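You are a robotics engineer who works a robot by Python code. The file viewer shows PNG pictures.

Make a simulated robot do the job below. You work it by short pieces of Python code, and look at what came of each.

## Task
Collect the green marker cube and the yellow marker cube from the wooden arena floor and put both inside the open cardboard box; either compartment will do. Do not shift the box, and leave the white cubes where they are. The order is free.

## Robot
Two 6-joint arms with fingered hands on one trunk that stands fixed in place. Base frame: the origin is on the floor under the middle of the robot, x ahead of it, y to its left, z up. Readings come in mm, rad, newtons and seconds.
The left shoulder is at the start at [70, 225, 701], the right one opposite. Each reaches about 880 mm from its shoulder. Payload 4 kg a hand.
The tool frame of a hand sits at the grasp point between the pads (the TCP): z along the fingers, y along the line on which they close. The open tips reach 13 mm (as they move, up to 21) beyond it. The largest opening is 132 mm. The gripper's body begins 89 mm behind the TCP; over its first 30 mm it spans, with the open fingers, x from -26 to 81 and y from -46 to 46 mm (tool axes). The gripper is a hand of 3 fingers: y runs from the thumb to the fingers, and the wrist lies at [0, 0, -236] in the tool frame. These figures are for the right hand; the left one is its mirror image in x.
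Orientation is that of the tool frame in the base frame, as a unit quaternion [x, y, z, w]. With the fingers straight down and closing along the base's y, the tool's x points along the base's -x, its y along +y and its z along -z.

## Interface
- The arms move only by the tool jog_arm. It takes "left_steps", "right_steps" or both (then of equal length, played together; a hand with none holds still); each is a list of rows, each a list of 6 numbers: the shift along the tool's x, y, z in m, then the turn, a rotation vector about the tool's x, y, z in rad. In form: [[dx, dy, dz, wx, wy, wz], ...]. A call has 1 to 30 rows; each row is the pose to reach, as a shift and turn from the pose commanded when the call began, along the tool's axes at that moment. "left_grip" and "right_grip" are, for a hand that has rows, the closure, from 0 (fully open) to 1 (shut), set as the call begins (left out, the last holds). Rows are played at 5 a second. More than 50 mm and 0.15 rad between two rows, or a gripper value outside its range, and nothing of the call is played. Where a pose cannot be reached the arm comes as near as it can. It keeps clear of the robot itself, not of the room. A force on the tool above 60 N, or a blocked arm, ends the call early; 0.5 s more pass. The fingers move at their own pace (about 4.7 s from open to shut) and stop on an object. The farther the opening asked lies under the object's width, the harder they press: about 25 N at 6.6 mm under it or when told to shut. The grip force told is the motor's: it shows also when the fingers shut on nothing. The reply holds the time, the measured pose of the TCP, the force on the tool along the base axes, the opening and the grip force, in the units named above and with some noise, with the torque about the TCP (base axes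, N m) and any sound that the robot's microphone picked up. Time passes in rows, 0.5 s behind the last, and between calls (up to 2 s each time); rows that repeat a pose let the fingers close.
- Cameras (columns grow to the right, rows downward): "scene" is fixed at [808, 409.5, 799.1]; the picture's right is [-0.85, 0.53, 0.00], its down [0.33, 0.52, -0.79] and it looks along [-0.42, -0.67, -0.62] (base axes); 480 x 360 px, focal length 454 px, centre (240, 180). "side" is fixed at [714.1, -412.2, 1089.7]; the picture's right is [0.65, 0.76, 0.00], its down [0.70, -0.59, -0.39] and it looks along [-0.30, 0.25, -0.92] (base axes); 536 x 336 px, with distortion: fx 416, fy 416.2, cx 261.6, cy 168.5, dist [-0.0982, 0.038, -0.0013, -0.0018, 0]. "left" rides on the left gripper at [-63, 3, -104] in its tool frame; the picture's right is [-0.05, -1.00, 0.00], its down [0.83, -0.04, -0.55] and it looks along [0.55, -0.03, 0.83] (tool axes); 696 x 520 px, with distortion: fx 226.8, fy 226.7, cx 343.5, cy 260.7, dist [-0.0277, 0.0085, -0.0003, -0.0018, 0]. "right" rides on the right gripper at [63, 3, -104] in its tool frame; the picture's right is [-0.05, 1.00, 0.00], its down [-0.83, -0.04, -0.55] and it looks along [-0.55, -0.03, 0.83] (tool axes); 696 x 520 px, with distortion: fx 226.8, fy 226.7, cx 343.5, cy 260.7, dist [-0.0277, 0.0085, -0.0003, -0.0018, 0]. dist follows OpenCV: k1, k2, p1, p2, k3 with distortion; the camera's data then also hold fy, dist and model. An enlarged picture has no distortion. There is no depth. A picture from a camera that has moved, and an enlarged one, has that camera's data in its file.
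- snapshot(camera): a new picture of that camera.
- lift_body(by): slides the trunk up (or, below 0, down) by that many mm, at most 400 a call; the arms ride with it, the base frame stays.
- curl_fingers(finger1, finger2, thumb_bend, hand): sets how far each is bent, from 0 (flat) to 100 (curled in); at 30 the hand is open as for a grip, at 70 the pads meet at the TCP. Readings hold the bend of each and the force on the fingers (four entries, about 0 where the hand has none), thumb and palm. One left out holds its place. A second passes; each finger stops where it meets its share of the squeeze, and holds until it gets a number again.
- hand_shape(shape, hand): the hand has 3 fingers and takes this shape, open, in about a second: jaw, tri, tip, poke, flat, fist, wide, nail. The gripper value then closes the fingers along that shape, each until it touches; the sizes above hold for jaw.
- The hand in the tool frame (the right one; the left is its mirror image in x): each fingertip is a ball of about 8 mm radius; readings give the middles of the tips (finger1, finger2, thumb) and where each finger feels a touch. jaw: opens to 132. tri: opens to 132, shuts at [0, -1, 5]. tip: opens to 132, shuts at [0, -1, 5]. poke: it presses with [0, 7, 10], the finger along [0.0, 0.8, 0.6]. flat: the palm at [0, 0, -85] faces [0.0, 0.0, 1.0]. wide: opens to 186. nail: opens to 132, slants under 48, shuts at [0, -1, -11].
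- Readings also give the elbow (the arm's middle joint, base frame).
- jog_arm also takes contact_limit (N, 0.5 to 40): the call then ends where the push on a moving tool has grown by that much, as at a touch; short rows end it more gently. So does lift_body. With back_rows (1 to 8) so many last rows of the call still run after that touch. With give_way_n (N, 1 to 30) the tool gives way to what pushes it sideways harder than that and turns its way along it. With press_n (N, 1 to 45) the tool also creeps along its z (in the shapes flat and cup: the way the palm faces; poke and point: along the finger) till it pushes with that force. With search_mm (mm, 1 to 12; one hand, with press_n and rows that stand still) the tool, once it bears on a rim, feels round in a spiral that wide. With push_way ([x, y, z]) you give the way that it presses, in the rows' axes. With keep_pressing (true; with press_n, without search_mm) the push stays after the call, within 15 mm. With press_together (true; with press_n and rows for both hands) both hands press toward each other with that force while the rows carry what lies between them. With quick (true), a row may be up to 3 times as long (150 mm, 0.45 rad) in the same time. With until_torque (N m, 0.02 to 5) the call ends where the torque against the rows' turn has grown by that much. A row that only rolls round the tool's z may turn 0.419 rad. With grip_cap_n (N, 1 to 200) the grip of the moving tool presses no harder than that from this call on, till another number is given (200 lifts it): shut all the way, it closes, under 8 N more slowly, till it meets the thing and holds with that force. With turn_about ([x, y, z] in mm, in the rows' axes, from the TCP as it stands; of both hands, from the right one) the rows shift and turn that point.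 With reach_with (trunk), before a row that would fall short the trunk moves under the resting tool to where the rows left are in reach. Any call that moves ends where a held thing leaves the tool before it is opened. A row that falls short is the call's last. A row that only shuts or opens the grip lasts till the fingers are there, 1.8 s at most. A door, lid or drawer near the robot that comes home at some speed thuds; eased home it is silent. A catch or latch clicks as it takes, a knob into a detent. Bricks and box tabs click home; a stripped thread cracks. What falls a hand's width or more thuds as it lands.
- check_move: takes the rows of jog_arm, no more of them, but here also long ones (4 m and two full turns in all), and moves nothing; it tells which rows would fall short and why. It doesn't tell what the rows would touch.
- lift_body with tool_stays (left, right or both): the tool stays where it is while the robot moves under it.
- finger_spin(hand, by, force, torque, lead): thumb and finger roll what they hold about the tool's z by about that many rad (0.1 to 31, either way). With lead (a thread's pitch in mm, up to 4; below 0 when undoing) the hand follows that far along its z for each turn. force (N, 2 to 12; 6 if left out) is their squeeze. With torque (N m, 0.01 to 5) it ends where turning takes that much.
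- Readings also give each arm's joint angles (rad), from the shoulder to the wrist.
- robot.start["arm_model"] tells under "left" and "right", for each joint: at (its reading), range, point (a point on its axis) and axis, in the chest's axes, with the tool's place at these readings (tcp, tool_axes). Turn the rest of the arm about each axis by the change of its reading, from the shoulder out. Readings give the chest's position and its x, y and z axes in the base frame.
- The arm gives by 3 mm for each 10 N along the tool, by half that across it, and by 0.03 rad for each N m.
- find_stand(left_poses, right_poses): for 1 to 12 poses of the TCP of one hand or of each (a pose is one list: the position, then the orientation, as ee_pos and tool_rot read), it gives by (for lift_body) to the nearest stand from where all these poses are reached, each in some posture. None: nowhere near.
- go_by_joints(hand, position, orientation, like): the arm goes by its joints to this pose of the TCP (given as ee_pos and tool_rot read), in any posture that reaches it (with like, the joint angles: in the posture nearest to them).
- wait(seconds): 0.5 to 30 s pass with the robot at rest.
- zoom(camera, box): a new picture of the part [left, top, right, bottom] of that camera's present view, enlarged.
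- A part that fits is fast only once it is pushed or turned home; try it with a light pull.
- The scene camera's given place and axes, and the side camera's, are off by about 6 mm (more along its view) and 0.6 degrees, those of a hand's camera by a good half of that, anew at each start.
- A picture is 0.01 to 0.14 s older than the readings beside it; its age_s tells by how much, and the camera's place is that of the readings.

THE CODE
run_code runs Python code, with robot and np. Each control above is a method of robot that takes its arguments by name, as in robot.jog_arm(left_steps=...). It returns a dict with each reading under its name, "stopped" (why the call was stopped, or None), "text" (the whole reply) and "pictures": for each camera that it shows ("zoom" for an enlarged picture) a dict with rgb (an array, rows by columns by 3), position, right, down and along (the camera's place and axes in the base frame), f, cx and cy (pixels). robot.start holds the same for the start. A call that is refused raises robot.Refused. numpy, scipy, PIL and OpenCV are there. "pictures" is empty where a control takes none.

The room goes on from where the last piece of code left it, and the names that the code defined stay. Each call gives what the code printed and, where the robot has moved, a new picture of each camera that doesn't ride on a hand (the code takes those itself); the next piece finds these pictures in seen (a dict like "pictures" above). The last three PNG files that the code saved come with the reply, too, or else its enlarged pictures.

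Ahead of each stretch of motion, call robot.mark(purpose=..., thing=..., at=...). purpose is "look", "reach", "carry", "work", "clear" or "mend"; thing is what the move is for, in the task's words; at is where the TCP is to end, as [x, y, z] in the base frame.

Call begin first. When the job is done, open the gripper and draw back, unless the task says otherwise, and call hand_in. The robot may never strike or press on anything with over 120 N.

Request:
begin()

```text
The code runs in /workdir/runs/start0.
t: 0.0
left_ee_pos: [546.4, 224.2, 350.9]
left_tool_rot: [0.001, 1.0, 0.0, -0.001]
left_ft_force: [0.7, -0.1, -0.4]
left_moment: [-0.02, 0.0, -0.02]
left_grip_width: 131.5
left_finger_force: 0.1
left_shape: jaw
left_bend: [30.0, 30.0, 30.0]
left_finger forces: [0.0, 0.1, 0.0, 0.0, 0.0, 0.1]
left_fingertips: [[-11.9, 74.3, 5.0], [12.2, 73.9, 5.6], [0.5, -74.9, 4.2]]
left_joint angles: [2.145, 0.0, 0.0, 1.646, 0.0, -0.482, 1.571]
left_elbow: [358.1, 227.3, 851.5]
right_ee_pos: [375.3, -410.3, 349.6]
right_tool_rot: [-0.001, 1.0, 0.001, -0.001]
right_ft_force: [-0.4, 0.0, -0.9]
right_moment: [0.01, -0.01, -0.03]
right_grip_width: 132.1
right_finger_force: 0.1
right_shape: jaw
right_bend: [30.0, 30.0, 30.0]
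right_finger forces: [0.0, 0.1, 0.0, 0.0, 0.0, 0.0]
right_fingertips: [[11.6, 74.5, 4.6], [-11.9, 74.0, 4.2], [-0.9, -75.2, 3.3]]
right_joint angles: [2.747, 1.559, 0.0, 2.112, -1.78, -1.215, -0.991]
right_elbow: [102.5, -547.9, 693.3]
trunk travel left (down, up): [-234.0, 606.0]
chest position: [13.6, 0.4, 712.8]
chest axes: [[0.9998, 0.0004, -0.0191], [-0.0004, 1.0, 0.0], [0.0191, 0.0, 0.9998]]
at 0 s; pictures: scene, side
```

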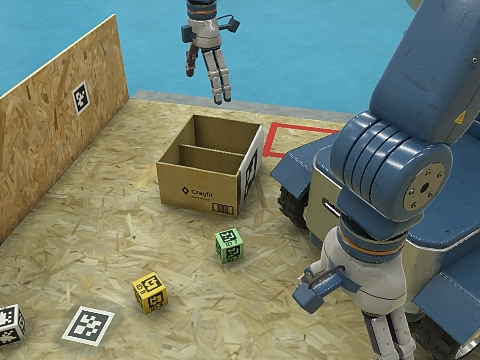

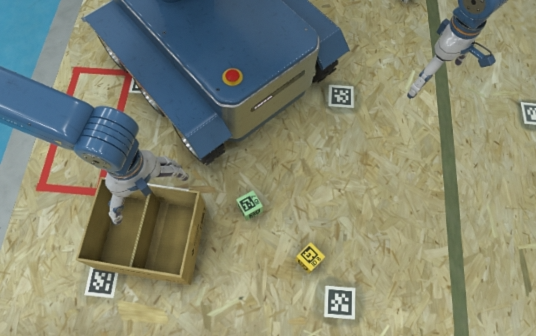

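```python
import numpy as np, cv2
from PIL import Image
print(robot.start.keys())
print(robot.start['arm_model'])
for k,p in robot.start['pictures'].items():
    print(k,{a:b for a,b in p.items() if a!='rgb'})
def save(p,name,scale=1):
    im=Image.fromarray(p['rgb'])
    if scale!=1: im=im.resize((int(im.width*scale),int(im.height*scale)),Image.LANCZOS)
    im.save(name)
Z={}
Z['sg']=robot.zoom(camera='scene',box=[190,215,270,275])['pictures']['zoom']
Z['sy']=robot.zoom(camera='scene',box=[110,262,190,322])['pictures']['zoom']
Z['sb']=robot.zoom(camera='scene',box=[130,100,290,220])['pictures']['zoom']
for k,p in Z.items():
    print(k,p['rgb'].shape,{a:b for a,b in p.items() if a!='rgb'}); save(p,k+'.png')
```

```text
dict_keys(['stopped', 'text', 't', 'left_ee_pos', 'left_tool_rot', 'left_ft_force', 'left_moment', 'left_grip_width', 'left_finger_force', 'left_shape', 'left_bend', 'left_finger forces', 'left_fingertips', 'left_joint angles', 'left_elbow', 'right_ee_pos', 'right_tool_rot', 'right_ft_force', 'right_moment', 'right_grip_width', 'right_finger_force', 'right_shape', 'right_bend', 'right_finger forces', 'right_fingertips', 'right_joint angles', 'right_elbow', 'trunk travel left (down, up)', 'chest position', 'chest axes', 'pictures', 'arm_model'])
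{'left': {'at': [2.14588, 0.0, 0.0, 1.6455, 0.0, -0.48241, 1.57062], 'range': [[-1.15192, 2.96706], [-0.40143, 2.56563], [0.0, 0.0], [0.03491, 2.51327], [-2.86234, 2.86234], [-2.00713, 2.00713], [-3.00197, 3.00197]], 'point': [[56.8, 155.0, -9.6], [56.8, 225.0, -9.6], [137.0, 225.0, 44.6], [340.9, 225.1, 146.1], [417.4, 225.1, 72.9], [524.5, 225.0, -114.5], [526.6, 225.0, -169.5]], 'axis': [[0.0, -1.0, 0.0], [-0.5598, 0.0, 0.8286], [0.0, 0.0, 0.0], [-0.0001, 1.0, -0.0001], [-0.4964, 0.0, 0.8681], [0.0001, -1.0, 0.0001], [-0.037, 0.0001, 0.9993]], 'slides': [False, False, False, False, False, False, False], 'tcp': [533.3, 225.0, -350.7], 'tool_axes': [[-0.9993, 0.0, -0.037], [0.0, 1.0, -0.0001], [0.037, -0.0001, -0.9993]]}, 'right': {'at': [2.74767, 1.55945, 0.0, 2.1115, -1.78111, -1.21527, -0.99082], 'range': [[-1.15192, 2.96706], [-0.40143, 2.56563], [0.0, 0.0], [0.03491, 2.51327], [-2.86234, 2.86234], [-2.00713, 2.00713], [-3.00197, 3.00197]], 'point': [[56.8, -155.0, -9.6], [56.8, -225.0, -9.6], [57.2, -321.7, -8.5], [86.1, -547.5, -17.1], [181.4, -520.9, -54.9], [353.1, -409.8, -123.9], [355.1, -409.8, -178.8]], 'axis': [[0.0, -1.0, 0.0], [0.9306, 0.0, -0.3662], [0.0, 0.0, 0.0], [0.3661, 0.0114, 0.9305], [0.7956, 0.5147, -0.3194], [0.5484, -0.836, 0.0188], [0.0357, 0.0009, -0.9994]], 'slides': [False, False, False, False, False, False, False], 'tcp': [361.6, -409.6, -360.1], 'tool_axes': [[-0.9994, -0.0009, -0.0357], [-0.0009, 1.0, 0.0009], [0.0357, 0.0009, -0.9994]]}}
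scene {'position': array([808. , 409.5, 799.1]), 'right': array([-0.8472,  0.5312,  0.    ]), 'down': array([ 0.3275,  0.5223, -0.7874]), 'along': array([-0.4183, -0.6671, -0.6165]), 'f': 454.0, 'cx': 240.0, 'cy': 180.0, 'age_s': 0.033}
right {'position': array([ 312.4, -406.4,  452.9]), 'right': array([5.060e-02, 9.987e-01, 8.000e-04]), 'down': array([ 0.8315, -0.0425,  0.554 ]), 'along': array([ 0.5533, -0.0274, -0.8326]), 'f': 226.8, 'cx': 343.5, 'cy': 260.7, 'fy': 226.7, 'dist': array([-0.0277,  0.0085, -0.0003, -0.0018,  0.    ]), 'model': 'radial', 'age_s': 0.02}
left {'position': array([609.5, 228.9, 456.5]), 'right': array([ 5.270e-02, -9.986e-01, -3.000e-04]), 'down': array([-0.8297, -0.044 ,  0.5565]), 'along': array([-0.5557, -0.029 , -0.8309]), 'f': 226.8, 'cx': 343.5, 'cy': 260.7, 'fy': 226.7, 'dist': array([-0.0277,  0.0085, -0.0003, -0.0018,  0.    ]), 'model': 'radial', 'age_s': 0.038}
side {'position': array([ 714.1, -412.2, 1089.7]), 'right': array([0.6459, 0.7634, 0.    ]), 'down': array([ 0.7027, -0.5945, -0.3909]), 'along': array([-0.2984,  0.2525, -0.9204]), 'f': 416.0, 'cx': 261.6, 'cy': 168.5, 'fy': 416.2, 'dist': array([-0.0982,  0.038 , -0.0013, -0.0018,  0.    ]), 'model': 'radial', 'age_s': 0.031}
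sg (360, 480, 3) {'position': array([808. , 409.5, 799.1]), 'right': array([-0.8472,  0.5312,  0.    ]), 'down': array([ 0.3275,  0.5223, -0.7874]), 'along': array([-0.4183, -0.6671, -0.6165]), 'f': 2723.9, 'cx': 300.0, 'cy': -210.0, 'age_s': 0.033}
sy (360, 480, 3) {'position': array([808. , 409.5, 799.1]), 'right': array([-0.8472,  0.5312,  0.    ]), 'down': array([ 0.3275,  0.5223, -0.7874]), 'along': array([-0.4183, -0.6671, -0.6165]), 'f': 2723.9, 'cx': 780.0, 'cy': -492.0, 'age_s': 0.033}
sb (360, 480, 3) {'position': array([808. , 409.5, 799.1]), 'right': array([-0.8472,  0.5312,  0.    ]), 'down': array([ 0.3275,  0.5223, -0.7874]), 'along': array([-0.4183, -0.6671, -0.6165]), 'f': 1362.0, 'cx': 330.0, 'cy': 240.0, 'age_s': 0.033}
at 0 s; pictures: sg.png, sy.png, sb.png
```

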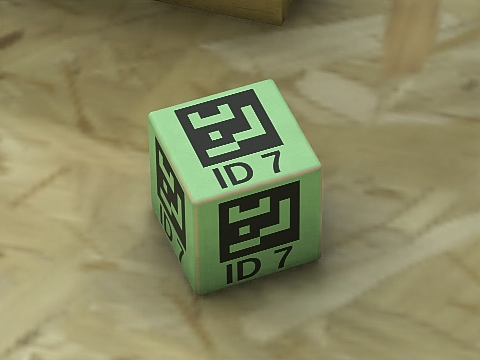

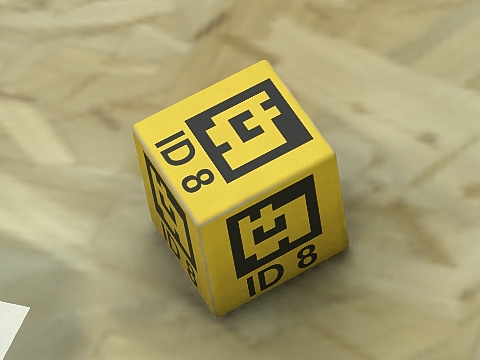

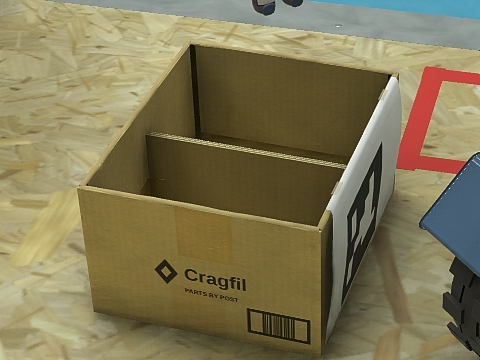

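```python
Z['dg']=robot.zoom(camera='side',box=[205,177,295,233])['pictures']['zoom']
Z['dy']=robot.zoom(camera='side',box=[265,229,355,285])['pictures']['zoom']
Z['db']=robot.zoom(camera='side',box=[50,165,250,290])['pictures']['zoom']
for k in ['dg','dy','db']:
    p=Z[k];print(k,p['rgb'].shape,{a:b for a,b in p.items() if a!='rgb'}); save(p,k+'.png')
```

```text
dg (332, 536, 3) {'position': array([ 714.1, -412.2, 1089.7]), 'right': array([0.6459, 0.7634, 0.    ]), 'down': array([ 0.7027, -0.5945, -0.3909]), 'along': array([-0.2984,  0.2525, -0.9204]), 'f': 2453.7, 'cx': 336.4, 'cy': -50.1, 'age_s': 0.031}
dy (332, 536, 3) {'position': array([ 714.1, -412.2, 1089.7]), 'right': array([0.6459, 0.7634, 0.    ]), 'down': array([ 0.7027, -0.5945, -0.3909]), 'along': array([-0.2984,  0.2525, -0.9204]), 'f': 2397.8, 'cx': -15.1, 'cy': -349.5, 'age_s': 0.031}
db (332, 536, 3) {'position': array([ 714.1, -412.2, 1089.7]), 'right': array([0.6459, 0.7634, 0.    ]), 'down': array([ 0.7027, -0.5945, -0.3909]), 'along': array([-0.2984,  0.2525, -0.9204]), 'f': 1071.3, 'cx': 563.3, 'cy': 8.9, 'age_s': 0.031}
at 0 s; pictures: dg.png, dy.png, db.png
```

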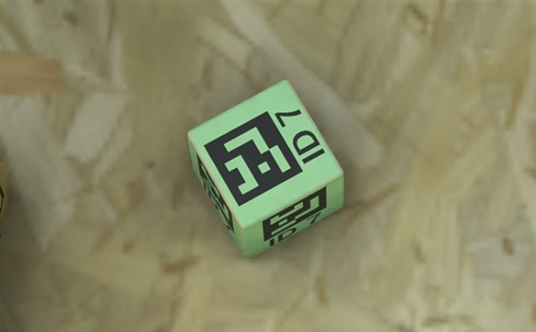

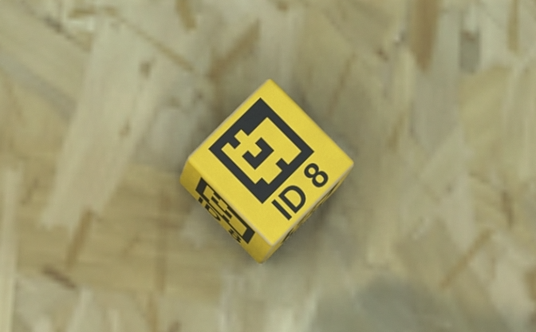

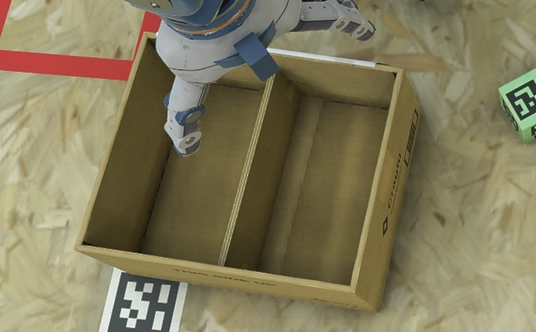

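```python
for k in ['right','left']:
    p=robot.snapshot(camera=k)['pictures'][k]; Z[k+'0']=p; save(p,k+'0.png')
save(robot.start['pictures']['side'],'side0.png',2)
```

```text
at 0 s; pictures: right0.png, left0.png, side0.png
```

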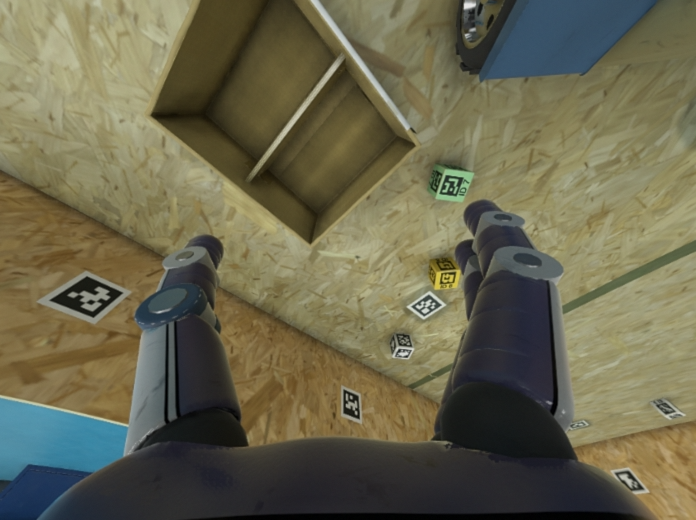

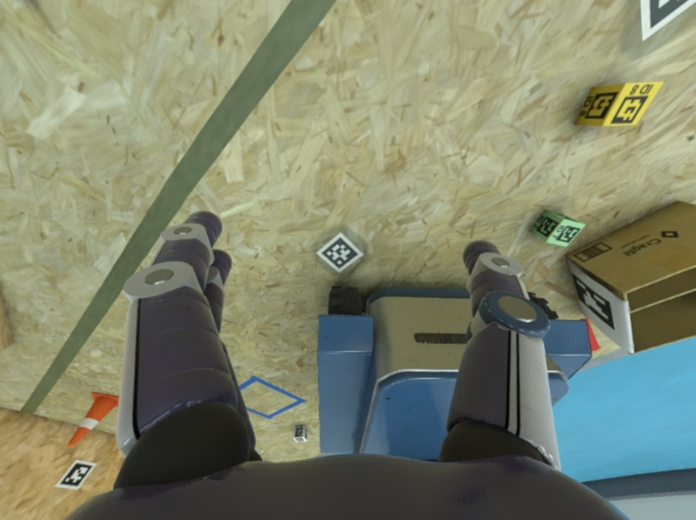

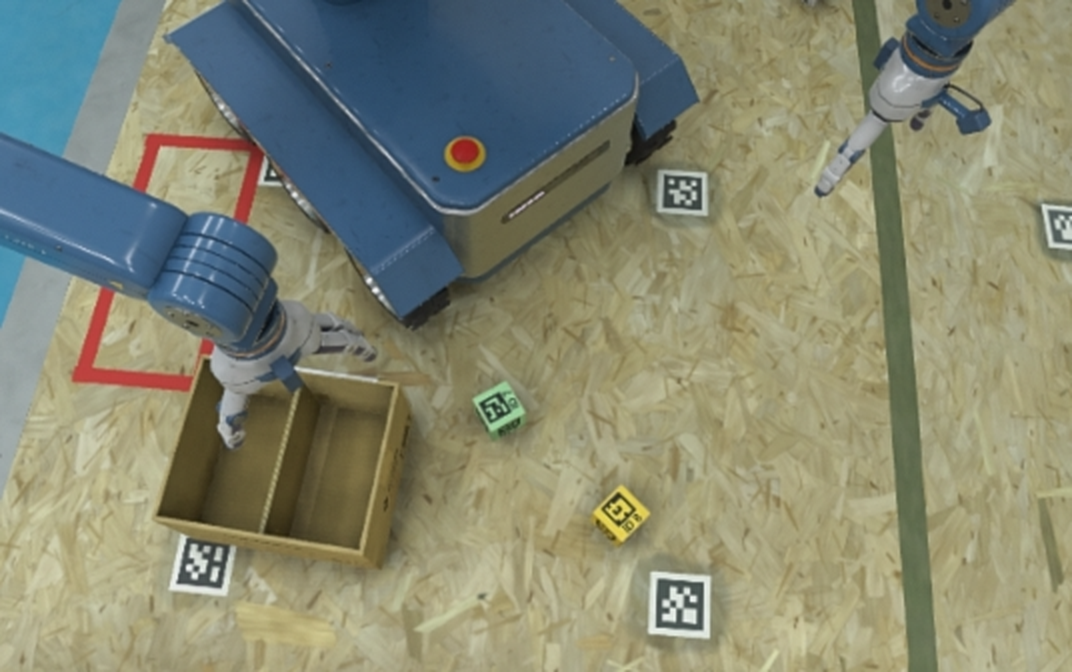

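```python
from scipy.spatial.transform import Rotation as R
def ray(p,uv):
    u,v=uv
    if 'dist' in p and p['dist'] is not None:
        K=np.array([[p['f'],0,p['cx']],[0,p.get('fy',p['f']),p['cy']],[0,0,1.]])
        x,y=cv2.undistortPoints(np.array([[[u,v]]],float),K,np.array(p['dist'],float))[0,0]
    else:
        x,y=(u-p['cx'])/p['f'],(v-p['cy'])/p['f']
    d=np.array(p['along'])+x*np.array(p['right'])+y*np.array(p['down'])
    return np.array(p['position'],float),d/np.linalg.norm(d)
def tri(*obs):
    A=np.zeros((3,3));b=np.zeros(3);rs=[ray(p,uv) for p,uv in obs]
    for o,d in rs:
        M=np.eye(3)-np.outer(d,d);A+=M;b+=M@o
    X=np.linalg.solve(A,b)
    return X,[np.linalg.norm(np.cross(X-o,d)) for o,d in rs]
def onz(p,uv,z):
    o,d=ray(p,uv);return o+d*(z-o[2])/d[2]
def proj(p,X):
    X=np.atleast_2d(X)-np.array(p['position'])
    c=np.stack([X@p['right'],X@p['down'],X@p['along']],1)
    K=np.array([[p['f'],0,p['cx']],[0,p.get('fy',p['f']),p['cy']],[0,0,1.]])
    return cv2.projectPoints(c,np.zeros(3),np.zeros(3),K,np.array(p.get('dist',np.zeros(5)),float))[0][:,0]
np.set_printoptions(precision=3,suppress=True)
sets={'green':('sg','dg',[((149,113),(243,228)),((272,79),(187,132)),((322,165),(286,79)),((194,201),(343,173))]),
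'yellow':('sy','dy',[((133,125),(272,244)),((267,59),(187,160)),((335,153),(269,79)),((198,224),(354,163))]),
'box':('sb','db',[((191,44),(75,250)),((398,73),(144,32)),((321,230),(403,68)),((78,187),(355,294))])}
C={}
for n,(a,b,l) in sets.items():
    P=[]
    for u,v in l:
        X,e=tri((Z[a],u),(Z[b],v));P.append(X);print(n,X,np.round(e,1))
    P=np.array(P);C[n]=P
    print(' centre',P.mean(0))
    for i in range(4):
        d=P[(i+1)%4]-P[i];print('  edge',np.linalg.norm(d),np.degrees(np.arctan2(d[1],d[0])))
print('bottoms')
for u in [(197,295),(321,258),(153,205)]:print(onz(Z['sg'],u,0))
for u in [(218,318),(349,246)]:print(onz(Z['sy'],u,0))
print(tri((Z['sg'],(197,295)),(Z['dg'],(343,207))))
print(tri((Z['sb'],(94,311)),(Z['db'],(379,311))))
print('divider',tri((Z['sb'],(147,134)),(Z['db'],(220,265))))
r0=Z['right0']
print('right cam')
for u in [(149,115),(311,246),(419,144)]:print(onz(r0,u,C['box'][:,2].mean()))
print(proj(r0,C['box']),proj(r0,C['green']),proj(r0,C['yellow']))
for k,box in {'rg':[421,160,481,205],'ry':[414,251,474,296]}.items():
    Z[k]=robot.zoom(camera='right',box=box)['pictures']['zoom'];save(Z[k],k+'.png')
p=robot.zoom(camera='scene',box=[140,0,290,112])['pictures']['zoom'];save(p,'hand.png')
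```

```text
green [ 459.623 -247.328   64.596] [4.1 4.1]
green [ 410.007 -238.463   64.436] [4.2 4.2]
green [ 418.767 -189.36    64.671] [3.8 3.8]
green [ 468.607 -198.324   65.309] [3.9 3.9]
 centre [ 439.251 -218.369   64.753]
  edge 50.40254996399726 169.86996222387396
  edge 49.879153516849826 79.88525226995996
  edge 50.64436900947842 -10.196235882495671
  edge 49.825703028920906 -100.38845557162584
yellow [ 671.19  -214.438   63.969] [4.7 4.7]
yellow [ 621.275 -217.952   63.04 ] [4. 4.]
yellow [ 618.429 -167.645   63.512] [4.1 4.1]
yellow [ 668.602 -164.605   63.826] [4.4 4.4]
 centre [ 644.874 -191.16    63.587]
  edge 50.04662118078733 -175.97318249692663
  edge 50.38933902752536 93.23816144967267
  edge 50.26548787299919 3.4671379358620587
  edge 49.90000805801831 -87.02691150602118
box [ 310.741 -627.568  144.689] [3.8 3.8]
box [ 176.24  -473.047  149.12 ] [4.5 4.5]
box [ 362.554 -307.965  150.034] [3.7 3.7]
box [ 500.039 -462.483  149.192] [3.5 3.5]
 centre [ 337.393 -467.766  148.259]
  edge 204.9071449189521 131.0373495329654
  edge 248.92858893346565 41.54227637564
  edge 206.82988640481094 -48.338299630258284
  edge 251.2114657059267 -138.9085819325609
bottoms
[ 466.818 -209.207    0.   ]
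[ 416.241 -199.847    0.   ]
[ 457.873 -259.099    0.   ]
[ 670.738 -174.229    0.   ]
[ 619.724 -177.563    0.   ]
(array([ 468.689, -198.119,   14.373]), [np.float64(4.033632134908068), np.float64(4.033632134908239)])
(array([ 499.619, -461.435,   16.896]), [np.float64(5.489319123808117), np.float64(5.4893191238081585)])
divider (array([ 398.837, -541.263,  122.518]), [np.float64(6.387285845109758), np.float64(6.387285845109748)])
right cam
[ 303.66  -627.866  148.259]
[ 484.996 -465.225  148.259]
[ 349.913 -316.316  148.259]
[[154.598 122.055]
 [250.451 -87.212]
 [424.86  155.184]
 [313.889 254.466]] [[436.743 204.783]
 [447.12  175.709]
 [475.292 179.868]
 [463.218 208.571]] [[434.752 293.232]
 [436.984 275.777]
 [460.454 273.875]
 [456.659 291.415]]
at 0 s; pictures: rg.png, ry.png, hand.png
```

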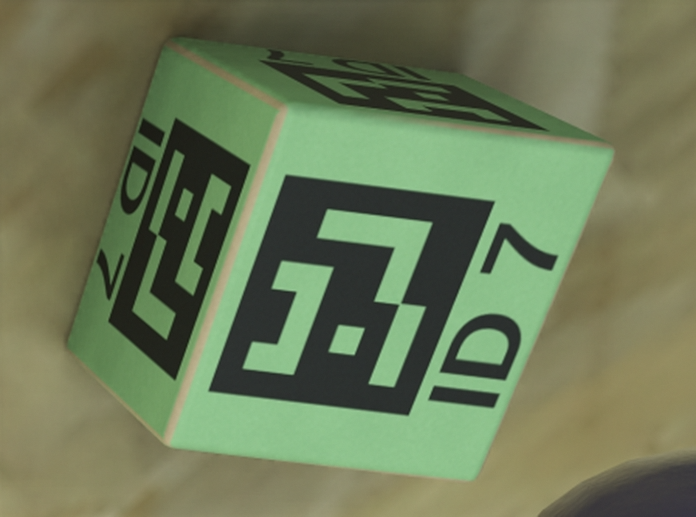

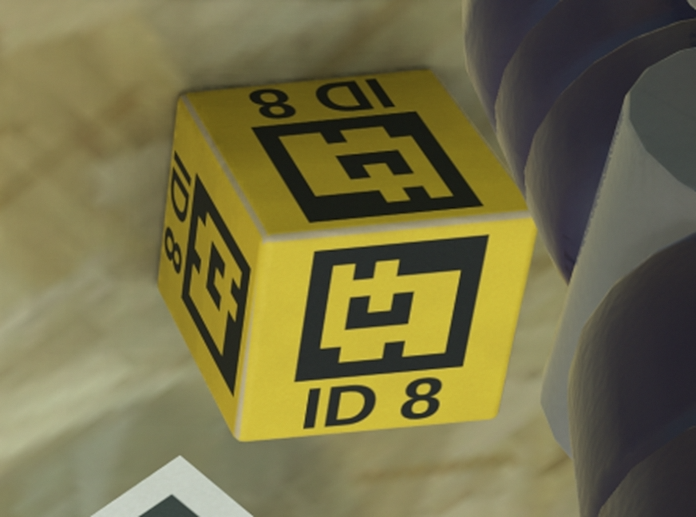

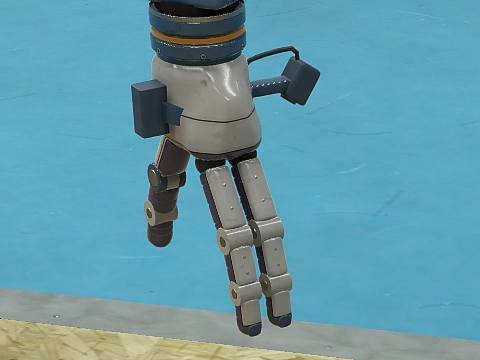

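```python
for k,box in {'lg':[522,200,594,254],'ly':[566,66,670,144],'lb':[536,190,696,370]}.items():
    Z[k]=robot.zoom(camera='left',box=box)['pictures']['zoom'];save(Z[k],k+'.png')
```

```text
at 0 s; pictures: lg.png, ly.png, lb.png
```

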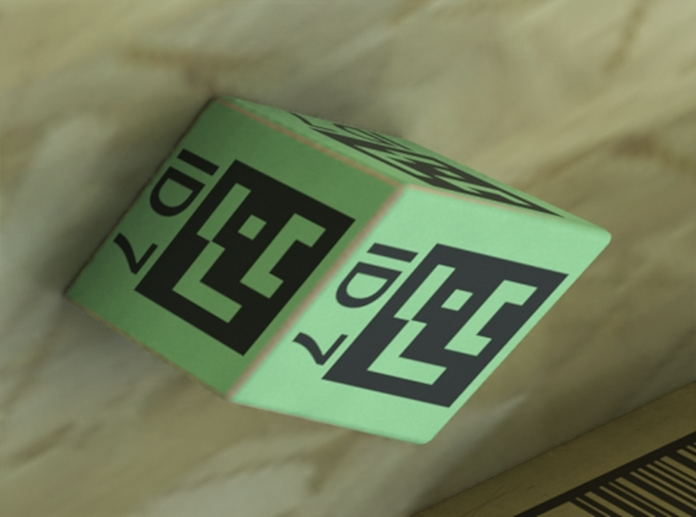

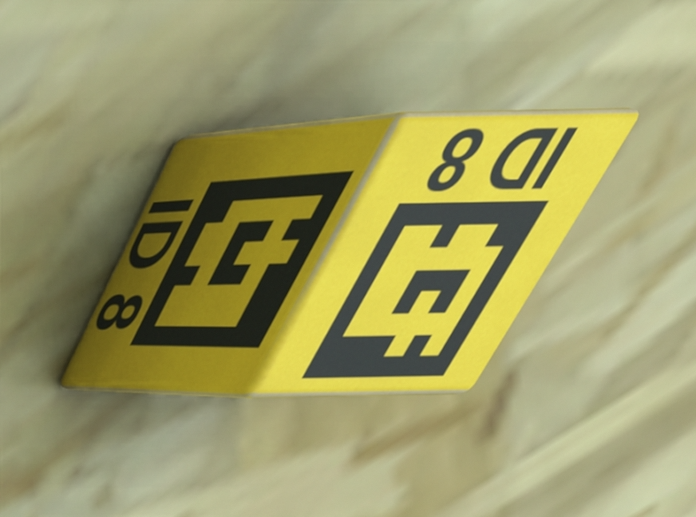

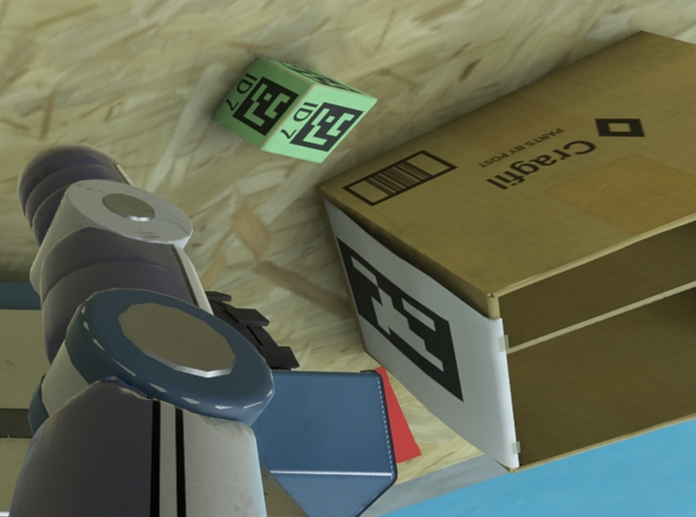

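```python
from scipy.optimize import least_squares
# object model: centre x,y,yaw, half sizes, height ; corner idx 0-3 top, 4-7 bottom
def corners(cx,cy,yaw,a,b,h,signs,z0):
    Rm=np.array([[np.cos(yaw),-np.sin(yaw)],[np.sin(yaw),np.cos(yaw)]])
    xy=np.array([Rm@np.array([s[0]*a/2,s[1]*b/2]) for s in signs])+[cx,cy]
    return np.vstack([np.c_[xy,np.full(4,z0+h)],np.c_[xy,np.full(4,z0)]])
sg=[(1,-1),(-1,-1),(-1,1),(1,1)]
sb=[(-1,-1),(-1,1),(1,1),(1,-1)]
obs=[('sg',0,'g',{0:(149,113),1:(272,79),2:(322,165),3:(194,201),7:(197,295),6:(321,258),4:(153,205)}),
('dg',1,'g',{0:(243,228),1:(187,132),2:(286,79),3:(343,173),4:(248,258),7:(343,207)}),
('rg',2,'g',{0:(166,446),1:(285,104),2:(614,148),3:(478,482),4:(67,345),5:(168,38)}),
('lg',3,'g',{0:(612,236),1:(426,444),2:(229,400),3:(403,184),7:(217,96),6:(64,294)}),
('sy',0,'y',{0:(133,125),1:(267,59),2:(335,153),3:(198,224),7:(218,318),6:(349,246)}),
('dy',1,'y',{0:(272,244),1:(187,160),2:(269,79),3:(354,163),4:(260,263),5:(179,181)}),
('ry',2,'y',{0:(236,442),1:(263,240),2:(535,214),3:(497,419),5:(180,93),6:(430,69),4:(157,278)}),
('ly',3,'y',{0:(639,110),1:(470,390),2:(247,395),3:(397,114),7:(175,141),6:(59,386)}),
('sb',0,'b',{0:(191,44),1:(398,73),2:(321,230),3:(78,187),7:(94,311)}),
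('db',1,'b',{0:(75,250),1:(144,32),2:(403,68),3:(355,294),7:(379,311)}),
('right0',2,'b',{0:(149,115),3:(311,246),2:(419,144)}),
('lb',3,'b',{2:(492,295),1:(512,473),6:(317,186),7:(641,31)})]
def campert(p,e):
    q=dict(p);Rm=R.from_rotvec(e[3:]).as_matrix()
    q['position']=np.array(p['position'])+e[:3]
    for k in ['right','down','along']:q[k]=Rm@np.array(p[k])
    return q
def model(x):
    z0=x[13]
    return {'g':corners(*x[0:3],x[6],x[6],x[6],sg,z0),'y':corners(*x[3:6],x[6],x[6],x[6],sg,z0),'b':corners(*x[7:13],sb,z0)}
def res(x,wz):
    M=model(x);r=[]
    for k,ci,o,d in obs:
        p=campert(Z[k],x[14+6*ci:20+6*ci])
        for i,uv in d.items():
            oo,dd=ray(p,uv);r+=list(np.cross(M[o][i]-oo,dd)/(1.0 if o!='b' else 1.5))
    for ci in range(4):
        s=1 if ci<2 else .6
        e=x[14+6*ci:20+6*ci];r+=list(e[:3]/(5*s))+list(e[3:]/(0.008*s))
    r.append(x[13]*wz)
    return np.array(r)
x0=np.r_[439,-218,-0.18,645,-191,0.06,50,337,-468,0.72,250,206,135,0,np.zeros(24)]
for wz in [0.001,5]:
    s=least_squares(res,x0,args=(wz,),x_scale='jac');x=s.x
    print(s.cost,'\n green',x[:2],np.degrees(x[2]),'yellow',x[3:5],np.degrees(x[5]),'size',x[6],'\n box',x[7:9],np.degrees(x[9]),x[10:13],'floor',x[13]);print(x[14:].reshape(4,6))
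XF=x
M=model(x);print(M['b'])
sd=campert(robot.start['pictures']['side'],x[20:26]);sc=campert(robot.start['pictures']['scene'],x[14:20]);rr=campert(r0,x[26:32]);lb=campert(Z['lb'],x[32:38])
print('divider',tri((campert(Z['sb'],x[14:20]),(147,134)),(campert(Z['db'],x[20:26]),(220,265)),(rr,(249,180))))
print('divider2',tri((campert(Z['db'],x[20:26]),(271,78)),(rr,(342,57))))
print('fender outer',tri((sd,(199.5,159)),(sc,(270,174)),(rr,(479,79))))
print('fender inner',tri((sd,(232,136.5)),(sc,(297,198)),(rr,(585,73))))
```

```text
16.796993251665416 
 green [ 432.428 -221.514] -9.957593062789044 yellow [ 639.981 -193.098] 3.7030181030218965 size 50.63420241956281 
 box [ 329.961 -474.022] 41.68631660639932 [251.247 207.441 134.006] floor 8.195423996007124
[[-4.685  1.537 -2.73  -0.     0.005  0.   ]
 [-1.504 -1.676  5.406 -0.003 -0.002  0.006]
 [ 2.728  0.706  0.649 -0.004  0.    -0.002]
 [-0.5   -0.656 -1.612 -0.001 -0.004 -0.004]]
19.557253063078516 
 green [ 431.559 -223.024] -9.954016455657193 yellow [ 640.882 -194.461] 3.6937575149606077 size 51.097960699065794 
 box [ 328.296 -477.531] 41.68253653653852 [253.434 209.241 135.204] floor 0.026915715733461007
[[-2.837  4.651 -3.035  0.001  0.005  0.   ]
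 [-0.482 -3.082  6.384 -0.004 -0.003  0.006]
 [ 1.266 -1.494 -2.912 -0.006  0.001 -0.002]
 [-0.072  0.929 -4.35   0.002 -0.004 -0.004]]
[[ 303.231 -639.934  135.231]
 [ 164.085 -483.664  135.231]
 [ 353.36  -315.129  135.231]
 [ 492.506 -471.399  135.231]
 [ 303.231 -639.934    0.027]
 [ 164.085 -483.664    0.027]
 [ 353.36  -315.129    0.027]
 [ 492.506 -471.399    0.027]]
divider (array([ 390.704, -552.694,  108.521]), [np.float64(1.97566177408879), np.float64(2.009055601078402), np.float64(0.35558145615576586)])
divider2 (array([ 256.246, -412.192,   80.836]), [np.float64(3.7738687831970963), np.float64(3.773868783197)])
fender outer (array([ 291.548, -265.969,  152.272]), [np.float64(1.3954052890429636), np.float64(0.9204258084470891), np.float64(0.8126947146956868)])
fender inner (array([ 293.11 , -162.558,  154.046]), [np.float64(1.9562255396666184), np.float64(0.4394579475135982), np.float64(2.0330181534970446)])
at 0 s; pictures: none, as the robot has not moved
```

```python
Z['sh']=robot.zoom(camera='scene',box=[165,0,255,68])['pictures']['zoom'];save(Z['sh'],'sh.png',2)
Z['dh']=robot.zoom(camera='side',box=[85,140,205,225])['pictures']['zoom'];save(Z['dh'],'dh.png',2)
print(Z['sh']['rgb'].shape,Z['dh']['rgb'].shape)
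def ori(ydeg,tilt=0):
    # tool y heading ydeg in base; tilt>0 raises the camera (+x) side
    R0=R.from_quat([0,1,0,0])
    Rm=R.from_euler('z',ydeg-90,degrees=True)*R0*R.from_euler('y',tilt,degrees=True)
    return Rm
print(ori(90,12).as_matrix())
bc=np.array([329,-476.]);ba=np.radians(41.7);bu=np.array([np.cos(ba),np.sin(ba)]);bv=np.array([-bu[1],bu[0]])
near=bc+62*bu;far=bc-62*bu
def pose(p,Rm):return [float(a) for a in p]+[float(a) for a in Rm.as_quat()]
P=[pose([432,-222,35],ori(80,12)),pose([432,-222,200],ori(80,12)),pose([*far,200],ori(131.7,12)),pose([*far,38],ori(131.7,12)),
   pose([640,-194,35],ori(93.7)),pose([640,-194,130],ori(93.7)),pose([*near,200],ori(131.7)),pose([*near,38],ori(131.7))]
print(robot.find_stand(right_poses=P)['text'])
for p in P: print(np.round(p[:3]),robot.find_stand(right_poses=[p])['text'])
```

```text
(360, 480, 3) (332, 536, 3)
[[-0.978  0.    -0.208]
 [ 0.     1.     0.   ]
 [ 0.208  0.    -0.978]]
by: None
[ 432. -222.   35.] by: -200.0
[ 432. -222.  200.] by: 0.0
[ 283. -517.  200.] by: 0.0
[ 283. -517.   38.] by: -100.0
[ 640. -194.   35.] by: None
[ 640. -194.  130.] by: -200.0
[ 375. -435.  200.] by: 0.0
[ 375. -435.   38.] by: -100.0
at 0 s; pictures: scene, side, sh.png, dh.png
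```

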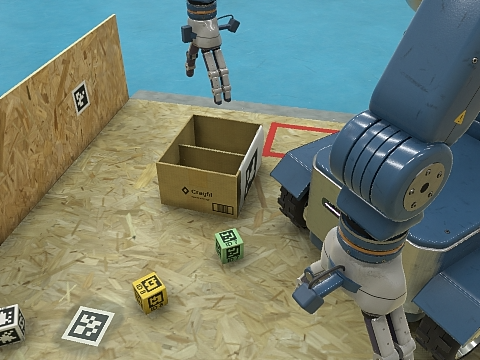

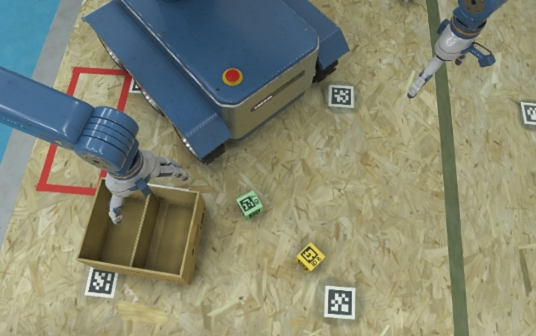

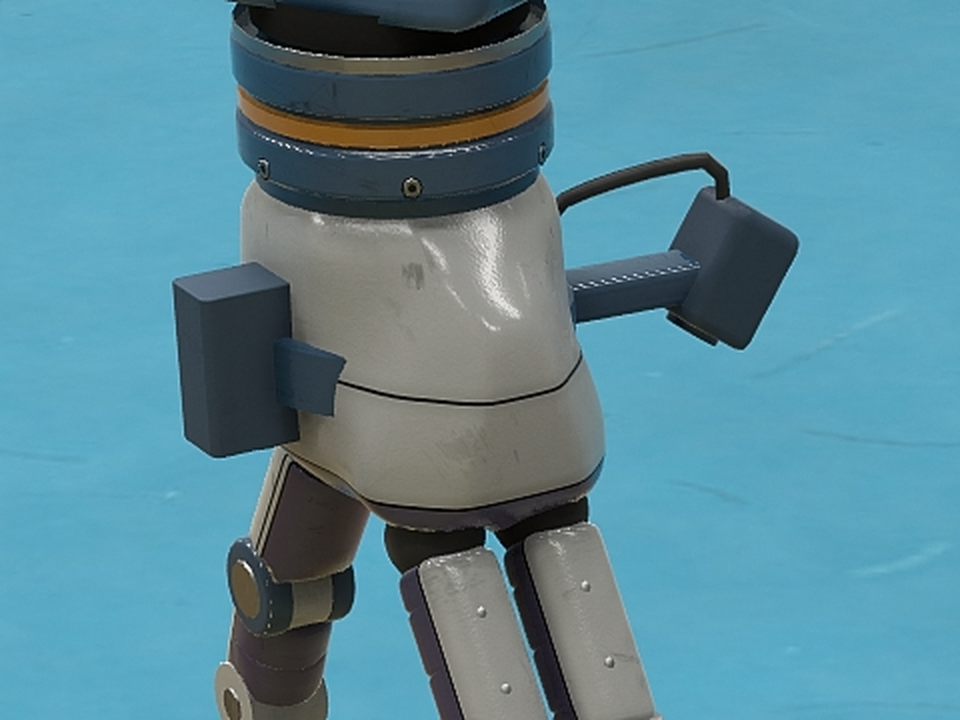

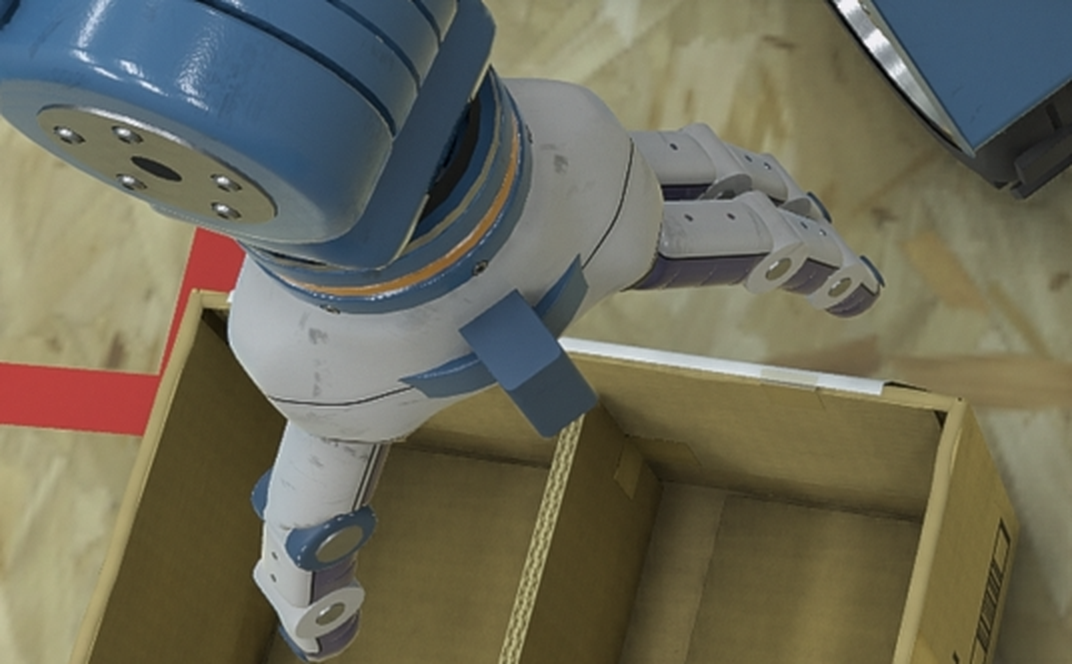

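```python
sh=campert(Z['sh'],XF[14:20]);dh=campert(Z['dh'],XF[20:26])
p0=np.array(robot.start['right_ee_pos']);R0=R.from_quat(robot.start['right_tool_rot'])
for a,b in [((173,281),(508,391)),((207,302),(562,349)),((215,458),(598,402)),((184,435),(547,438)),((289,283),(516,289))]:
    X,e=tri((sh,np.array(a)/2),(dh,np.array(b)/2));print('block',R0.inv().apply(X-p0),np.round(e,1))
for a,yy in [((745,349),16),((799,240),16),((668,315),3),((715,345),3)]:
    o,d=ray(sh,np.array(a)/2);X=o+d*(p0[1]+yy-o[1])/d[1];print('cam',R0.inv().apply(X-p0))
for t in [-4,-8,-12,-16,-20,-25,-30]:
    print(t,robot.find_stand(right_poses=[pose([640,-194,36],ori(93.7,t))])['text'], robot.find_stand(right_poses=[pose([640,-194,36],ori(-86.3,-t))])['text'])
am=robot.start['arm_model']['right']
def fk(q,chest=None,axes=None):
    T=np.eye(4);pts=[]
    for i in range(7):
        ax=np.array(am['axis'][i]);pt=np.array(am['point'][i])
        pts.append((T@np.r_[pt,1])[:3])
        Ti=np.eye(4)
        if np.linalg.norm(ax)>.5:
            Rm=R.from_rotvec(ax/np.linalg.norm(ax)*(q[i]-am['at'][i])).as_matrix();Ti[:3,:3]=Rm;Ti[:3,3]=pt-Rm@pt
        T=T@Ti
    return (T@np.r_[am['tcp'],1])[:3],T[:3,:3]@np.array(am['tool_axes']).T,np.array(pts)
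q=np.array(am['at']);q[3]=0.035
_,_,pts=fk(q);print(np.linalg.norm(pts[5]-pts[1]),pts)
```

```text
block [ -44.452  -10.94  -127.164] [0.4 0.4]
block [ -44.021    2.715 -127.193] [0.5 0.5]
block [-44.663   2.195 -96.867] [0.4 0.4]
block [-44.69  -10.816 -97.239] [0.5 0.5]
block [ -26.834    2.883 -127.615] [0.4 0.4]
cam [  66.165   16.334 -101.013]
cam [  78.825   16.399 -120.486]
cam [  56.123    3.324 -105.813]
cam [ 67.05    3.329 -97.65 ]
-4 by: -200.0 by: -200.0
-8 by: -200.0 by: -200.0
-12 by: -200.0 by: -200.0
-16 by: -200.0 by: -200.0
-20 by: -200.0 by: -200.0
-25 by: -200.0 by: -200.0
-30 by: -200.0 by: -200.0
640.8990636780242 [[  56.8   -155.      -9.6  ]
 [  56.8   -225.      -9.6  ]
 [  57.2   -321.7     -8.5  ]
 [  86.1   -547.5    -17.1  ]
 [  61.976 -650.07    -6.331]
 [  69.885 -865.76    -6.884]
 [  42.1   -885.823  -49.82 ]]
at 0 s; pictures: scene, side
```

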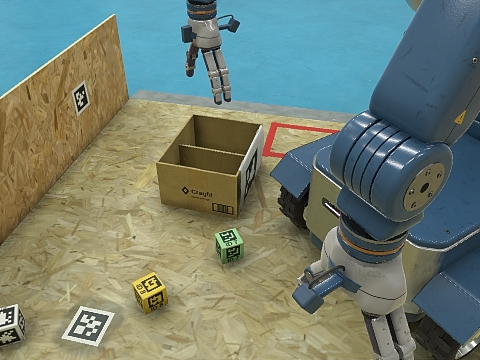

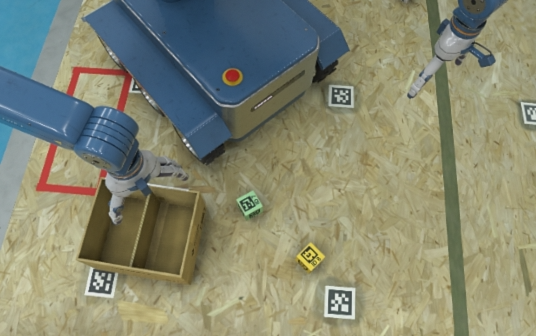

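```python
from scipy.spatial.transform import Slerp
print('divider other end',onz(rr,(342,57),108), 'wall',onz(sc,(128,97),0),onz(sc,(0,243),0))
cmd={'p':np.array(robot.start['right_ee_pos'],float),'R':R.from_quat(robot.start['right_tool_rot'])}
def rows_from(ps,Rs):
    Ri=cmd['R'].inv()
    return [[float(a) for a in np.r_[Ri.apply(np.array(p)-cmd['p'])/1000,(Ri*r).as_rotvec()]] for p,r in zip(ps,Rs)]
def path(way,Rend,step=36,rot=(0,1),blend=40,n=None):
    W=[cmd['p']]+[np.array(w,float) for w in way]
    pts=[W[0]]
    for i in range(1,len(W)-1):
        a,b,c=W[i-1],W[i],W[i+1];la,lc=np.linalg.norm(b-a),np.linalg.norm(c-b)
        ra,rc=min(blend,la/2),min(blend,lc/2)
        s,e=b+(a-b)/la*ra,b+(c-b)/lc*rc
        for t in np.linspace(0,1,15):pts.append((1-t)**2*s+2*t*(1-t)*b+t*t*e)
    pts.append(W[-1]);pts=np.array(pts)
    L=np.r_[0,np.cumsum(np.linalg.norm(np.diff(pts,axis=0),axis=1))]
    sl=Slerp([0,1],R.concatenate([cmd['R'],Rend]))
    tt=np.linspace(0,1,400);v=np.clip(np.minimum(tt,1-tt)/0.25,0,1);v=v*v*(3-2*v)*.9+.1;S=np.cumsum(v)-v[0];S/=S[-1]
    if n is None:n=max(3,int(np.ceil(L[-1]*1.3/step)))
    s=np.interp(np.arange(1,n+1)/n,tt,S)
    ps=np.stack([np.interp(s*L[-1],L,pts[:,k]) for k in range(3)],1)
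    u=np.clip((s-rot[0])/(rot[1]-rot[0]),0,1)
    if rot!=(0,1):u=.5*u+.5*u*u*(3-2*u)
    return list(ps),[sl(a) for a in u]
def show(r):
    for k in ['t','stopped','right_ee_pos','right_tool_rot','right_ft_force','right_grip_width','right_finger_force','right_finger forces','right_fingertips','right_joint angles','right_elbow','left_ee_pos','trunk travel left (down, up)']:print(k,r.get(k))
    ex=[k for k in r if k not in robot.start and k!='pictures']
    for k in ex:print(k,r[k])
def go(ps,Rs,**kw):
    global last
    r=robot.jog_arm(right_steps=rows_from(ps,Rs),**kw);last=r
    if r['stopped']: cmd['p']=np.array(r['right_ee_pos'],float);cmd['R']=R.from_quat(r['right_tool_rot'])
    else: cmd['p']=np.array(ps[-1]);cmd['R']=Rs[-1]
    show(r);return r
ps,Rs=path([[432,-222,350]],ori(80,10))
print(len(ps),robot.check_move(right_steps=rows_from(ps,Rs))['text'])
```

```text
divider other end [ 260.481 -408.379  108.   ] wall [  347.933 -1092.926     0.   ] [ 883.912 -544.117    0.   ]
8 every row is in reach
right fingertips at the last pose, as now bent (base frame): [[430.0, -147.0, 350.0], [453.0, -151.0, 346.0], [416.0, -296.0, 347.0]]
at 0 s; pictures: scene, side
```

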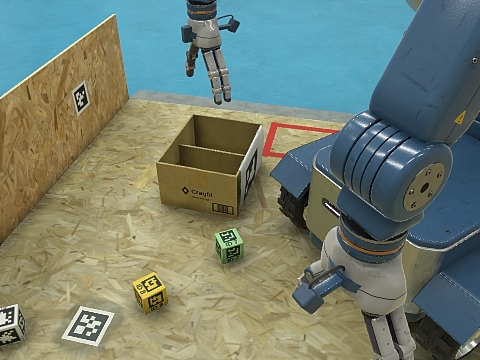

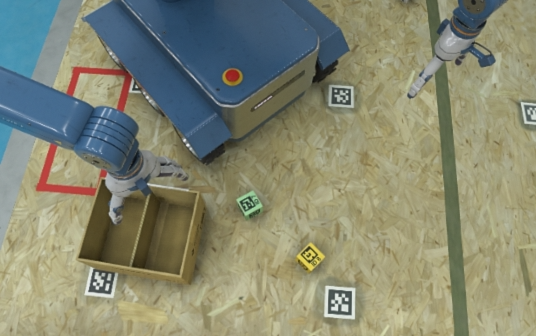

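```python
robot.mark(purpose='reach',thing='green marker cube',at=[432,-222,36])
r=go(ps,Rs,right_grip=0.36)
if not r['stopped']:
    r=robot.lift_body(by=-220);last=r;print(r['text'])
    cmd['p']=np.array(r['right_ee_pos'],float);cmd['R']=R.from_quat(r['right_tool_rot'])
Z['r1']=robot.snapshot(camera='right')['pictures']['right']
def overlay(p,name,objs='gyb',scale=1.5):
    im=cv2.resize(np.ascontiguousarray(p['rgb']),None,fx=scale,fy=scale,interpolation=cv2.INTER_CUBIC)
    for o in objs:
        for X,uv in zip(M[o],proj(p,M[o])):
            if (X-p['position'])@p['along']>10 and np.abs(uv).max()<3000: cv2.circle(im,tuple(int(a) for a in np.round(uv*scale)),3,(255,0,0),-1)
    Image.fromarray(im).save(name)
overlay(Z['r1'],'r1.png')
uv=proj(Z['r1'],M['g']).mean(0)
Z['r1g']=robot.zoom(camera='right',box=[int(uv[0]-80),int(uv[1]-60),int(uv[0]+80),int(uv[1]+60)])['pictures']['zoom'];overlay(Z['r1g'],'r1g.png','g',1)
```

```text
t 2.4
stopped None
right_ee_pos [430.2, -222.6, 352.9]
right_tool_rot [0.086, 0.993, 0.014, -0.079]
right_ft_force [-0.8, 0.5, -0.3]
right_grip_width 84.3
right_finger_force 0.2
right_finger forces [0.0, 0.1, 0.0, 0.0, 0.0, 0.0]
right_fingertips [[11.5, 49.2, 5.3], [-12.2, 49.5, 4.2], [0.5, -50.7, 4.4]]
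right_joint angles [2.255, 0.031, 0.0, 1.977, 0.044, -0.414, -1.463]
right_elbow [338.2, -232.4, 882.2]
left_ee_pos [546.0, 224.2, 351.2]
trunk travel left (down, up) [-234.0, 606.0]
right joints allow a turn about the tool's z of [4.363, -1.571]
t: 5.7
left_ee_pos: [545.9, 224.4, 132.4]
left_tool_rot: [0.001, 1.0, 0.0, -0.001]
left_ft_force: [0.0, -0.8, 0.7]
left_moment: [0.01, 0.02, 0.0]
left_grip_width: 131.5
left_finger_force: 0.1
left_shape: jaw
left_bend: [30.0, 30.0, 30.0]
left_finger forces: [0.0, 0.0, 0.1, 0.0, 0.0, 0.0]
left_fingertips: [[-11.9, 74.3, 5.0], [12.2, 73.9, 5.6], [0.5, -74.9, 4.2]]
left_joint angles: [2.142, 0.0, 0.0, 1.628, 0.0, -0.496, 1.571]
left_elbow: [359.3, 223.7, 633.1]
right_ee_pos: [429.6, -222.4, 132.6]
right_tool_rot: [0.086, 0.993, 0.014, -0.079]
right_ft_force: [0.3, -0.1, 0.4]
right_moment: [-0.04, 0.0, 0.0]
right_grip_width: 84.3
right_finger_force: 0.0
right_shape: jaw
right_bend: [45.0, 45.0, 44.0]
right_finger forces: [0.0, 0.1, 0.0, 0.0, 0.0, 0.0]
right_fingertips: [[11.5, 49.2, 5.3], [-12.2, 49.5, 4.2], [0.5, -50.7, 4.4]]
right_joint angles: [2.248, 0.031, 0.0, 1.962, 0.042, -0.422, -1.463]
right_elbow: [340.9, -234.9, 660.7]
trunk travel left (down, up): [-14.0, 826.0]
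chest position: [9.2, -0.8, 493.5]
chest axes: [[0.9998, 0.0002, -0.0192], [-0.0002, 1.0, 0.0], [0.0192, 0.0, 0.9998]]
at 6 s; pictures: scene, side, r1.png, r1g.png
```

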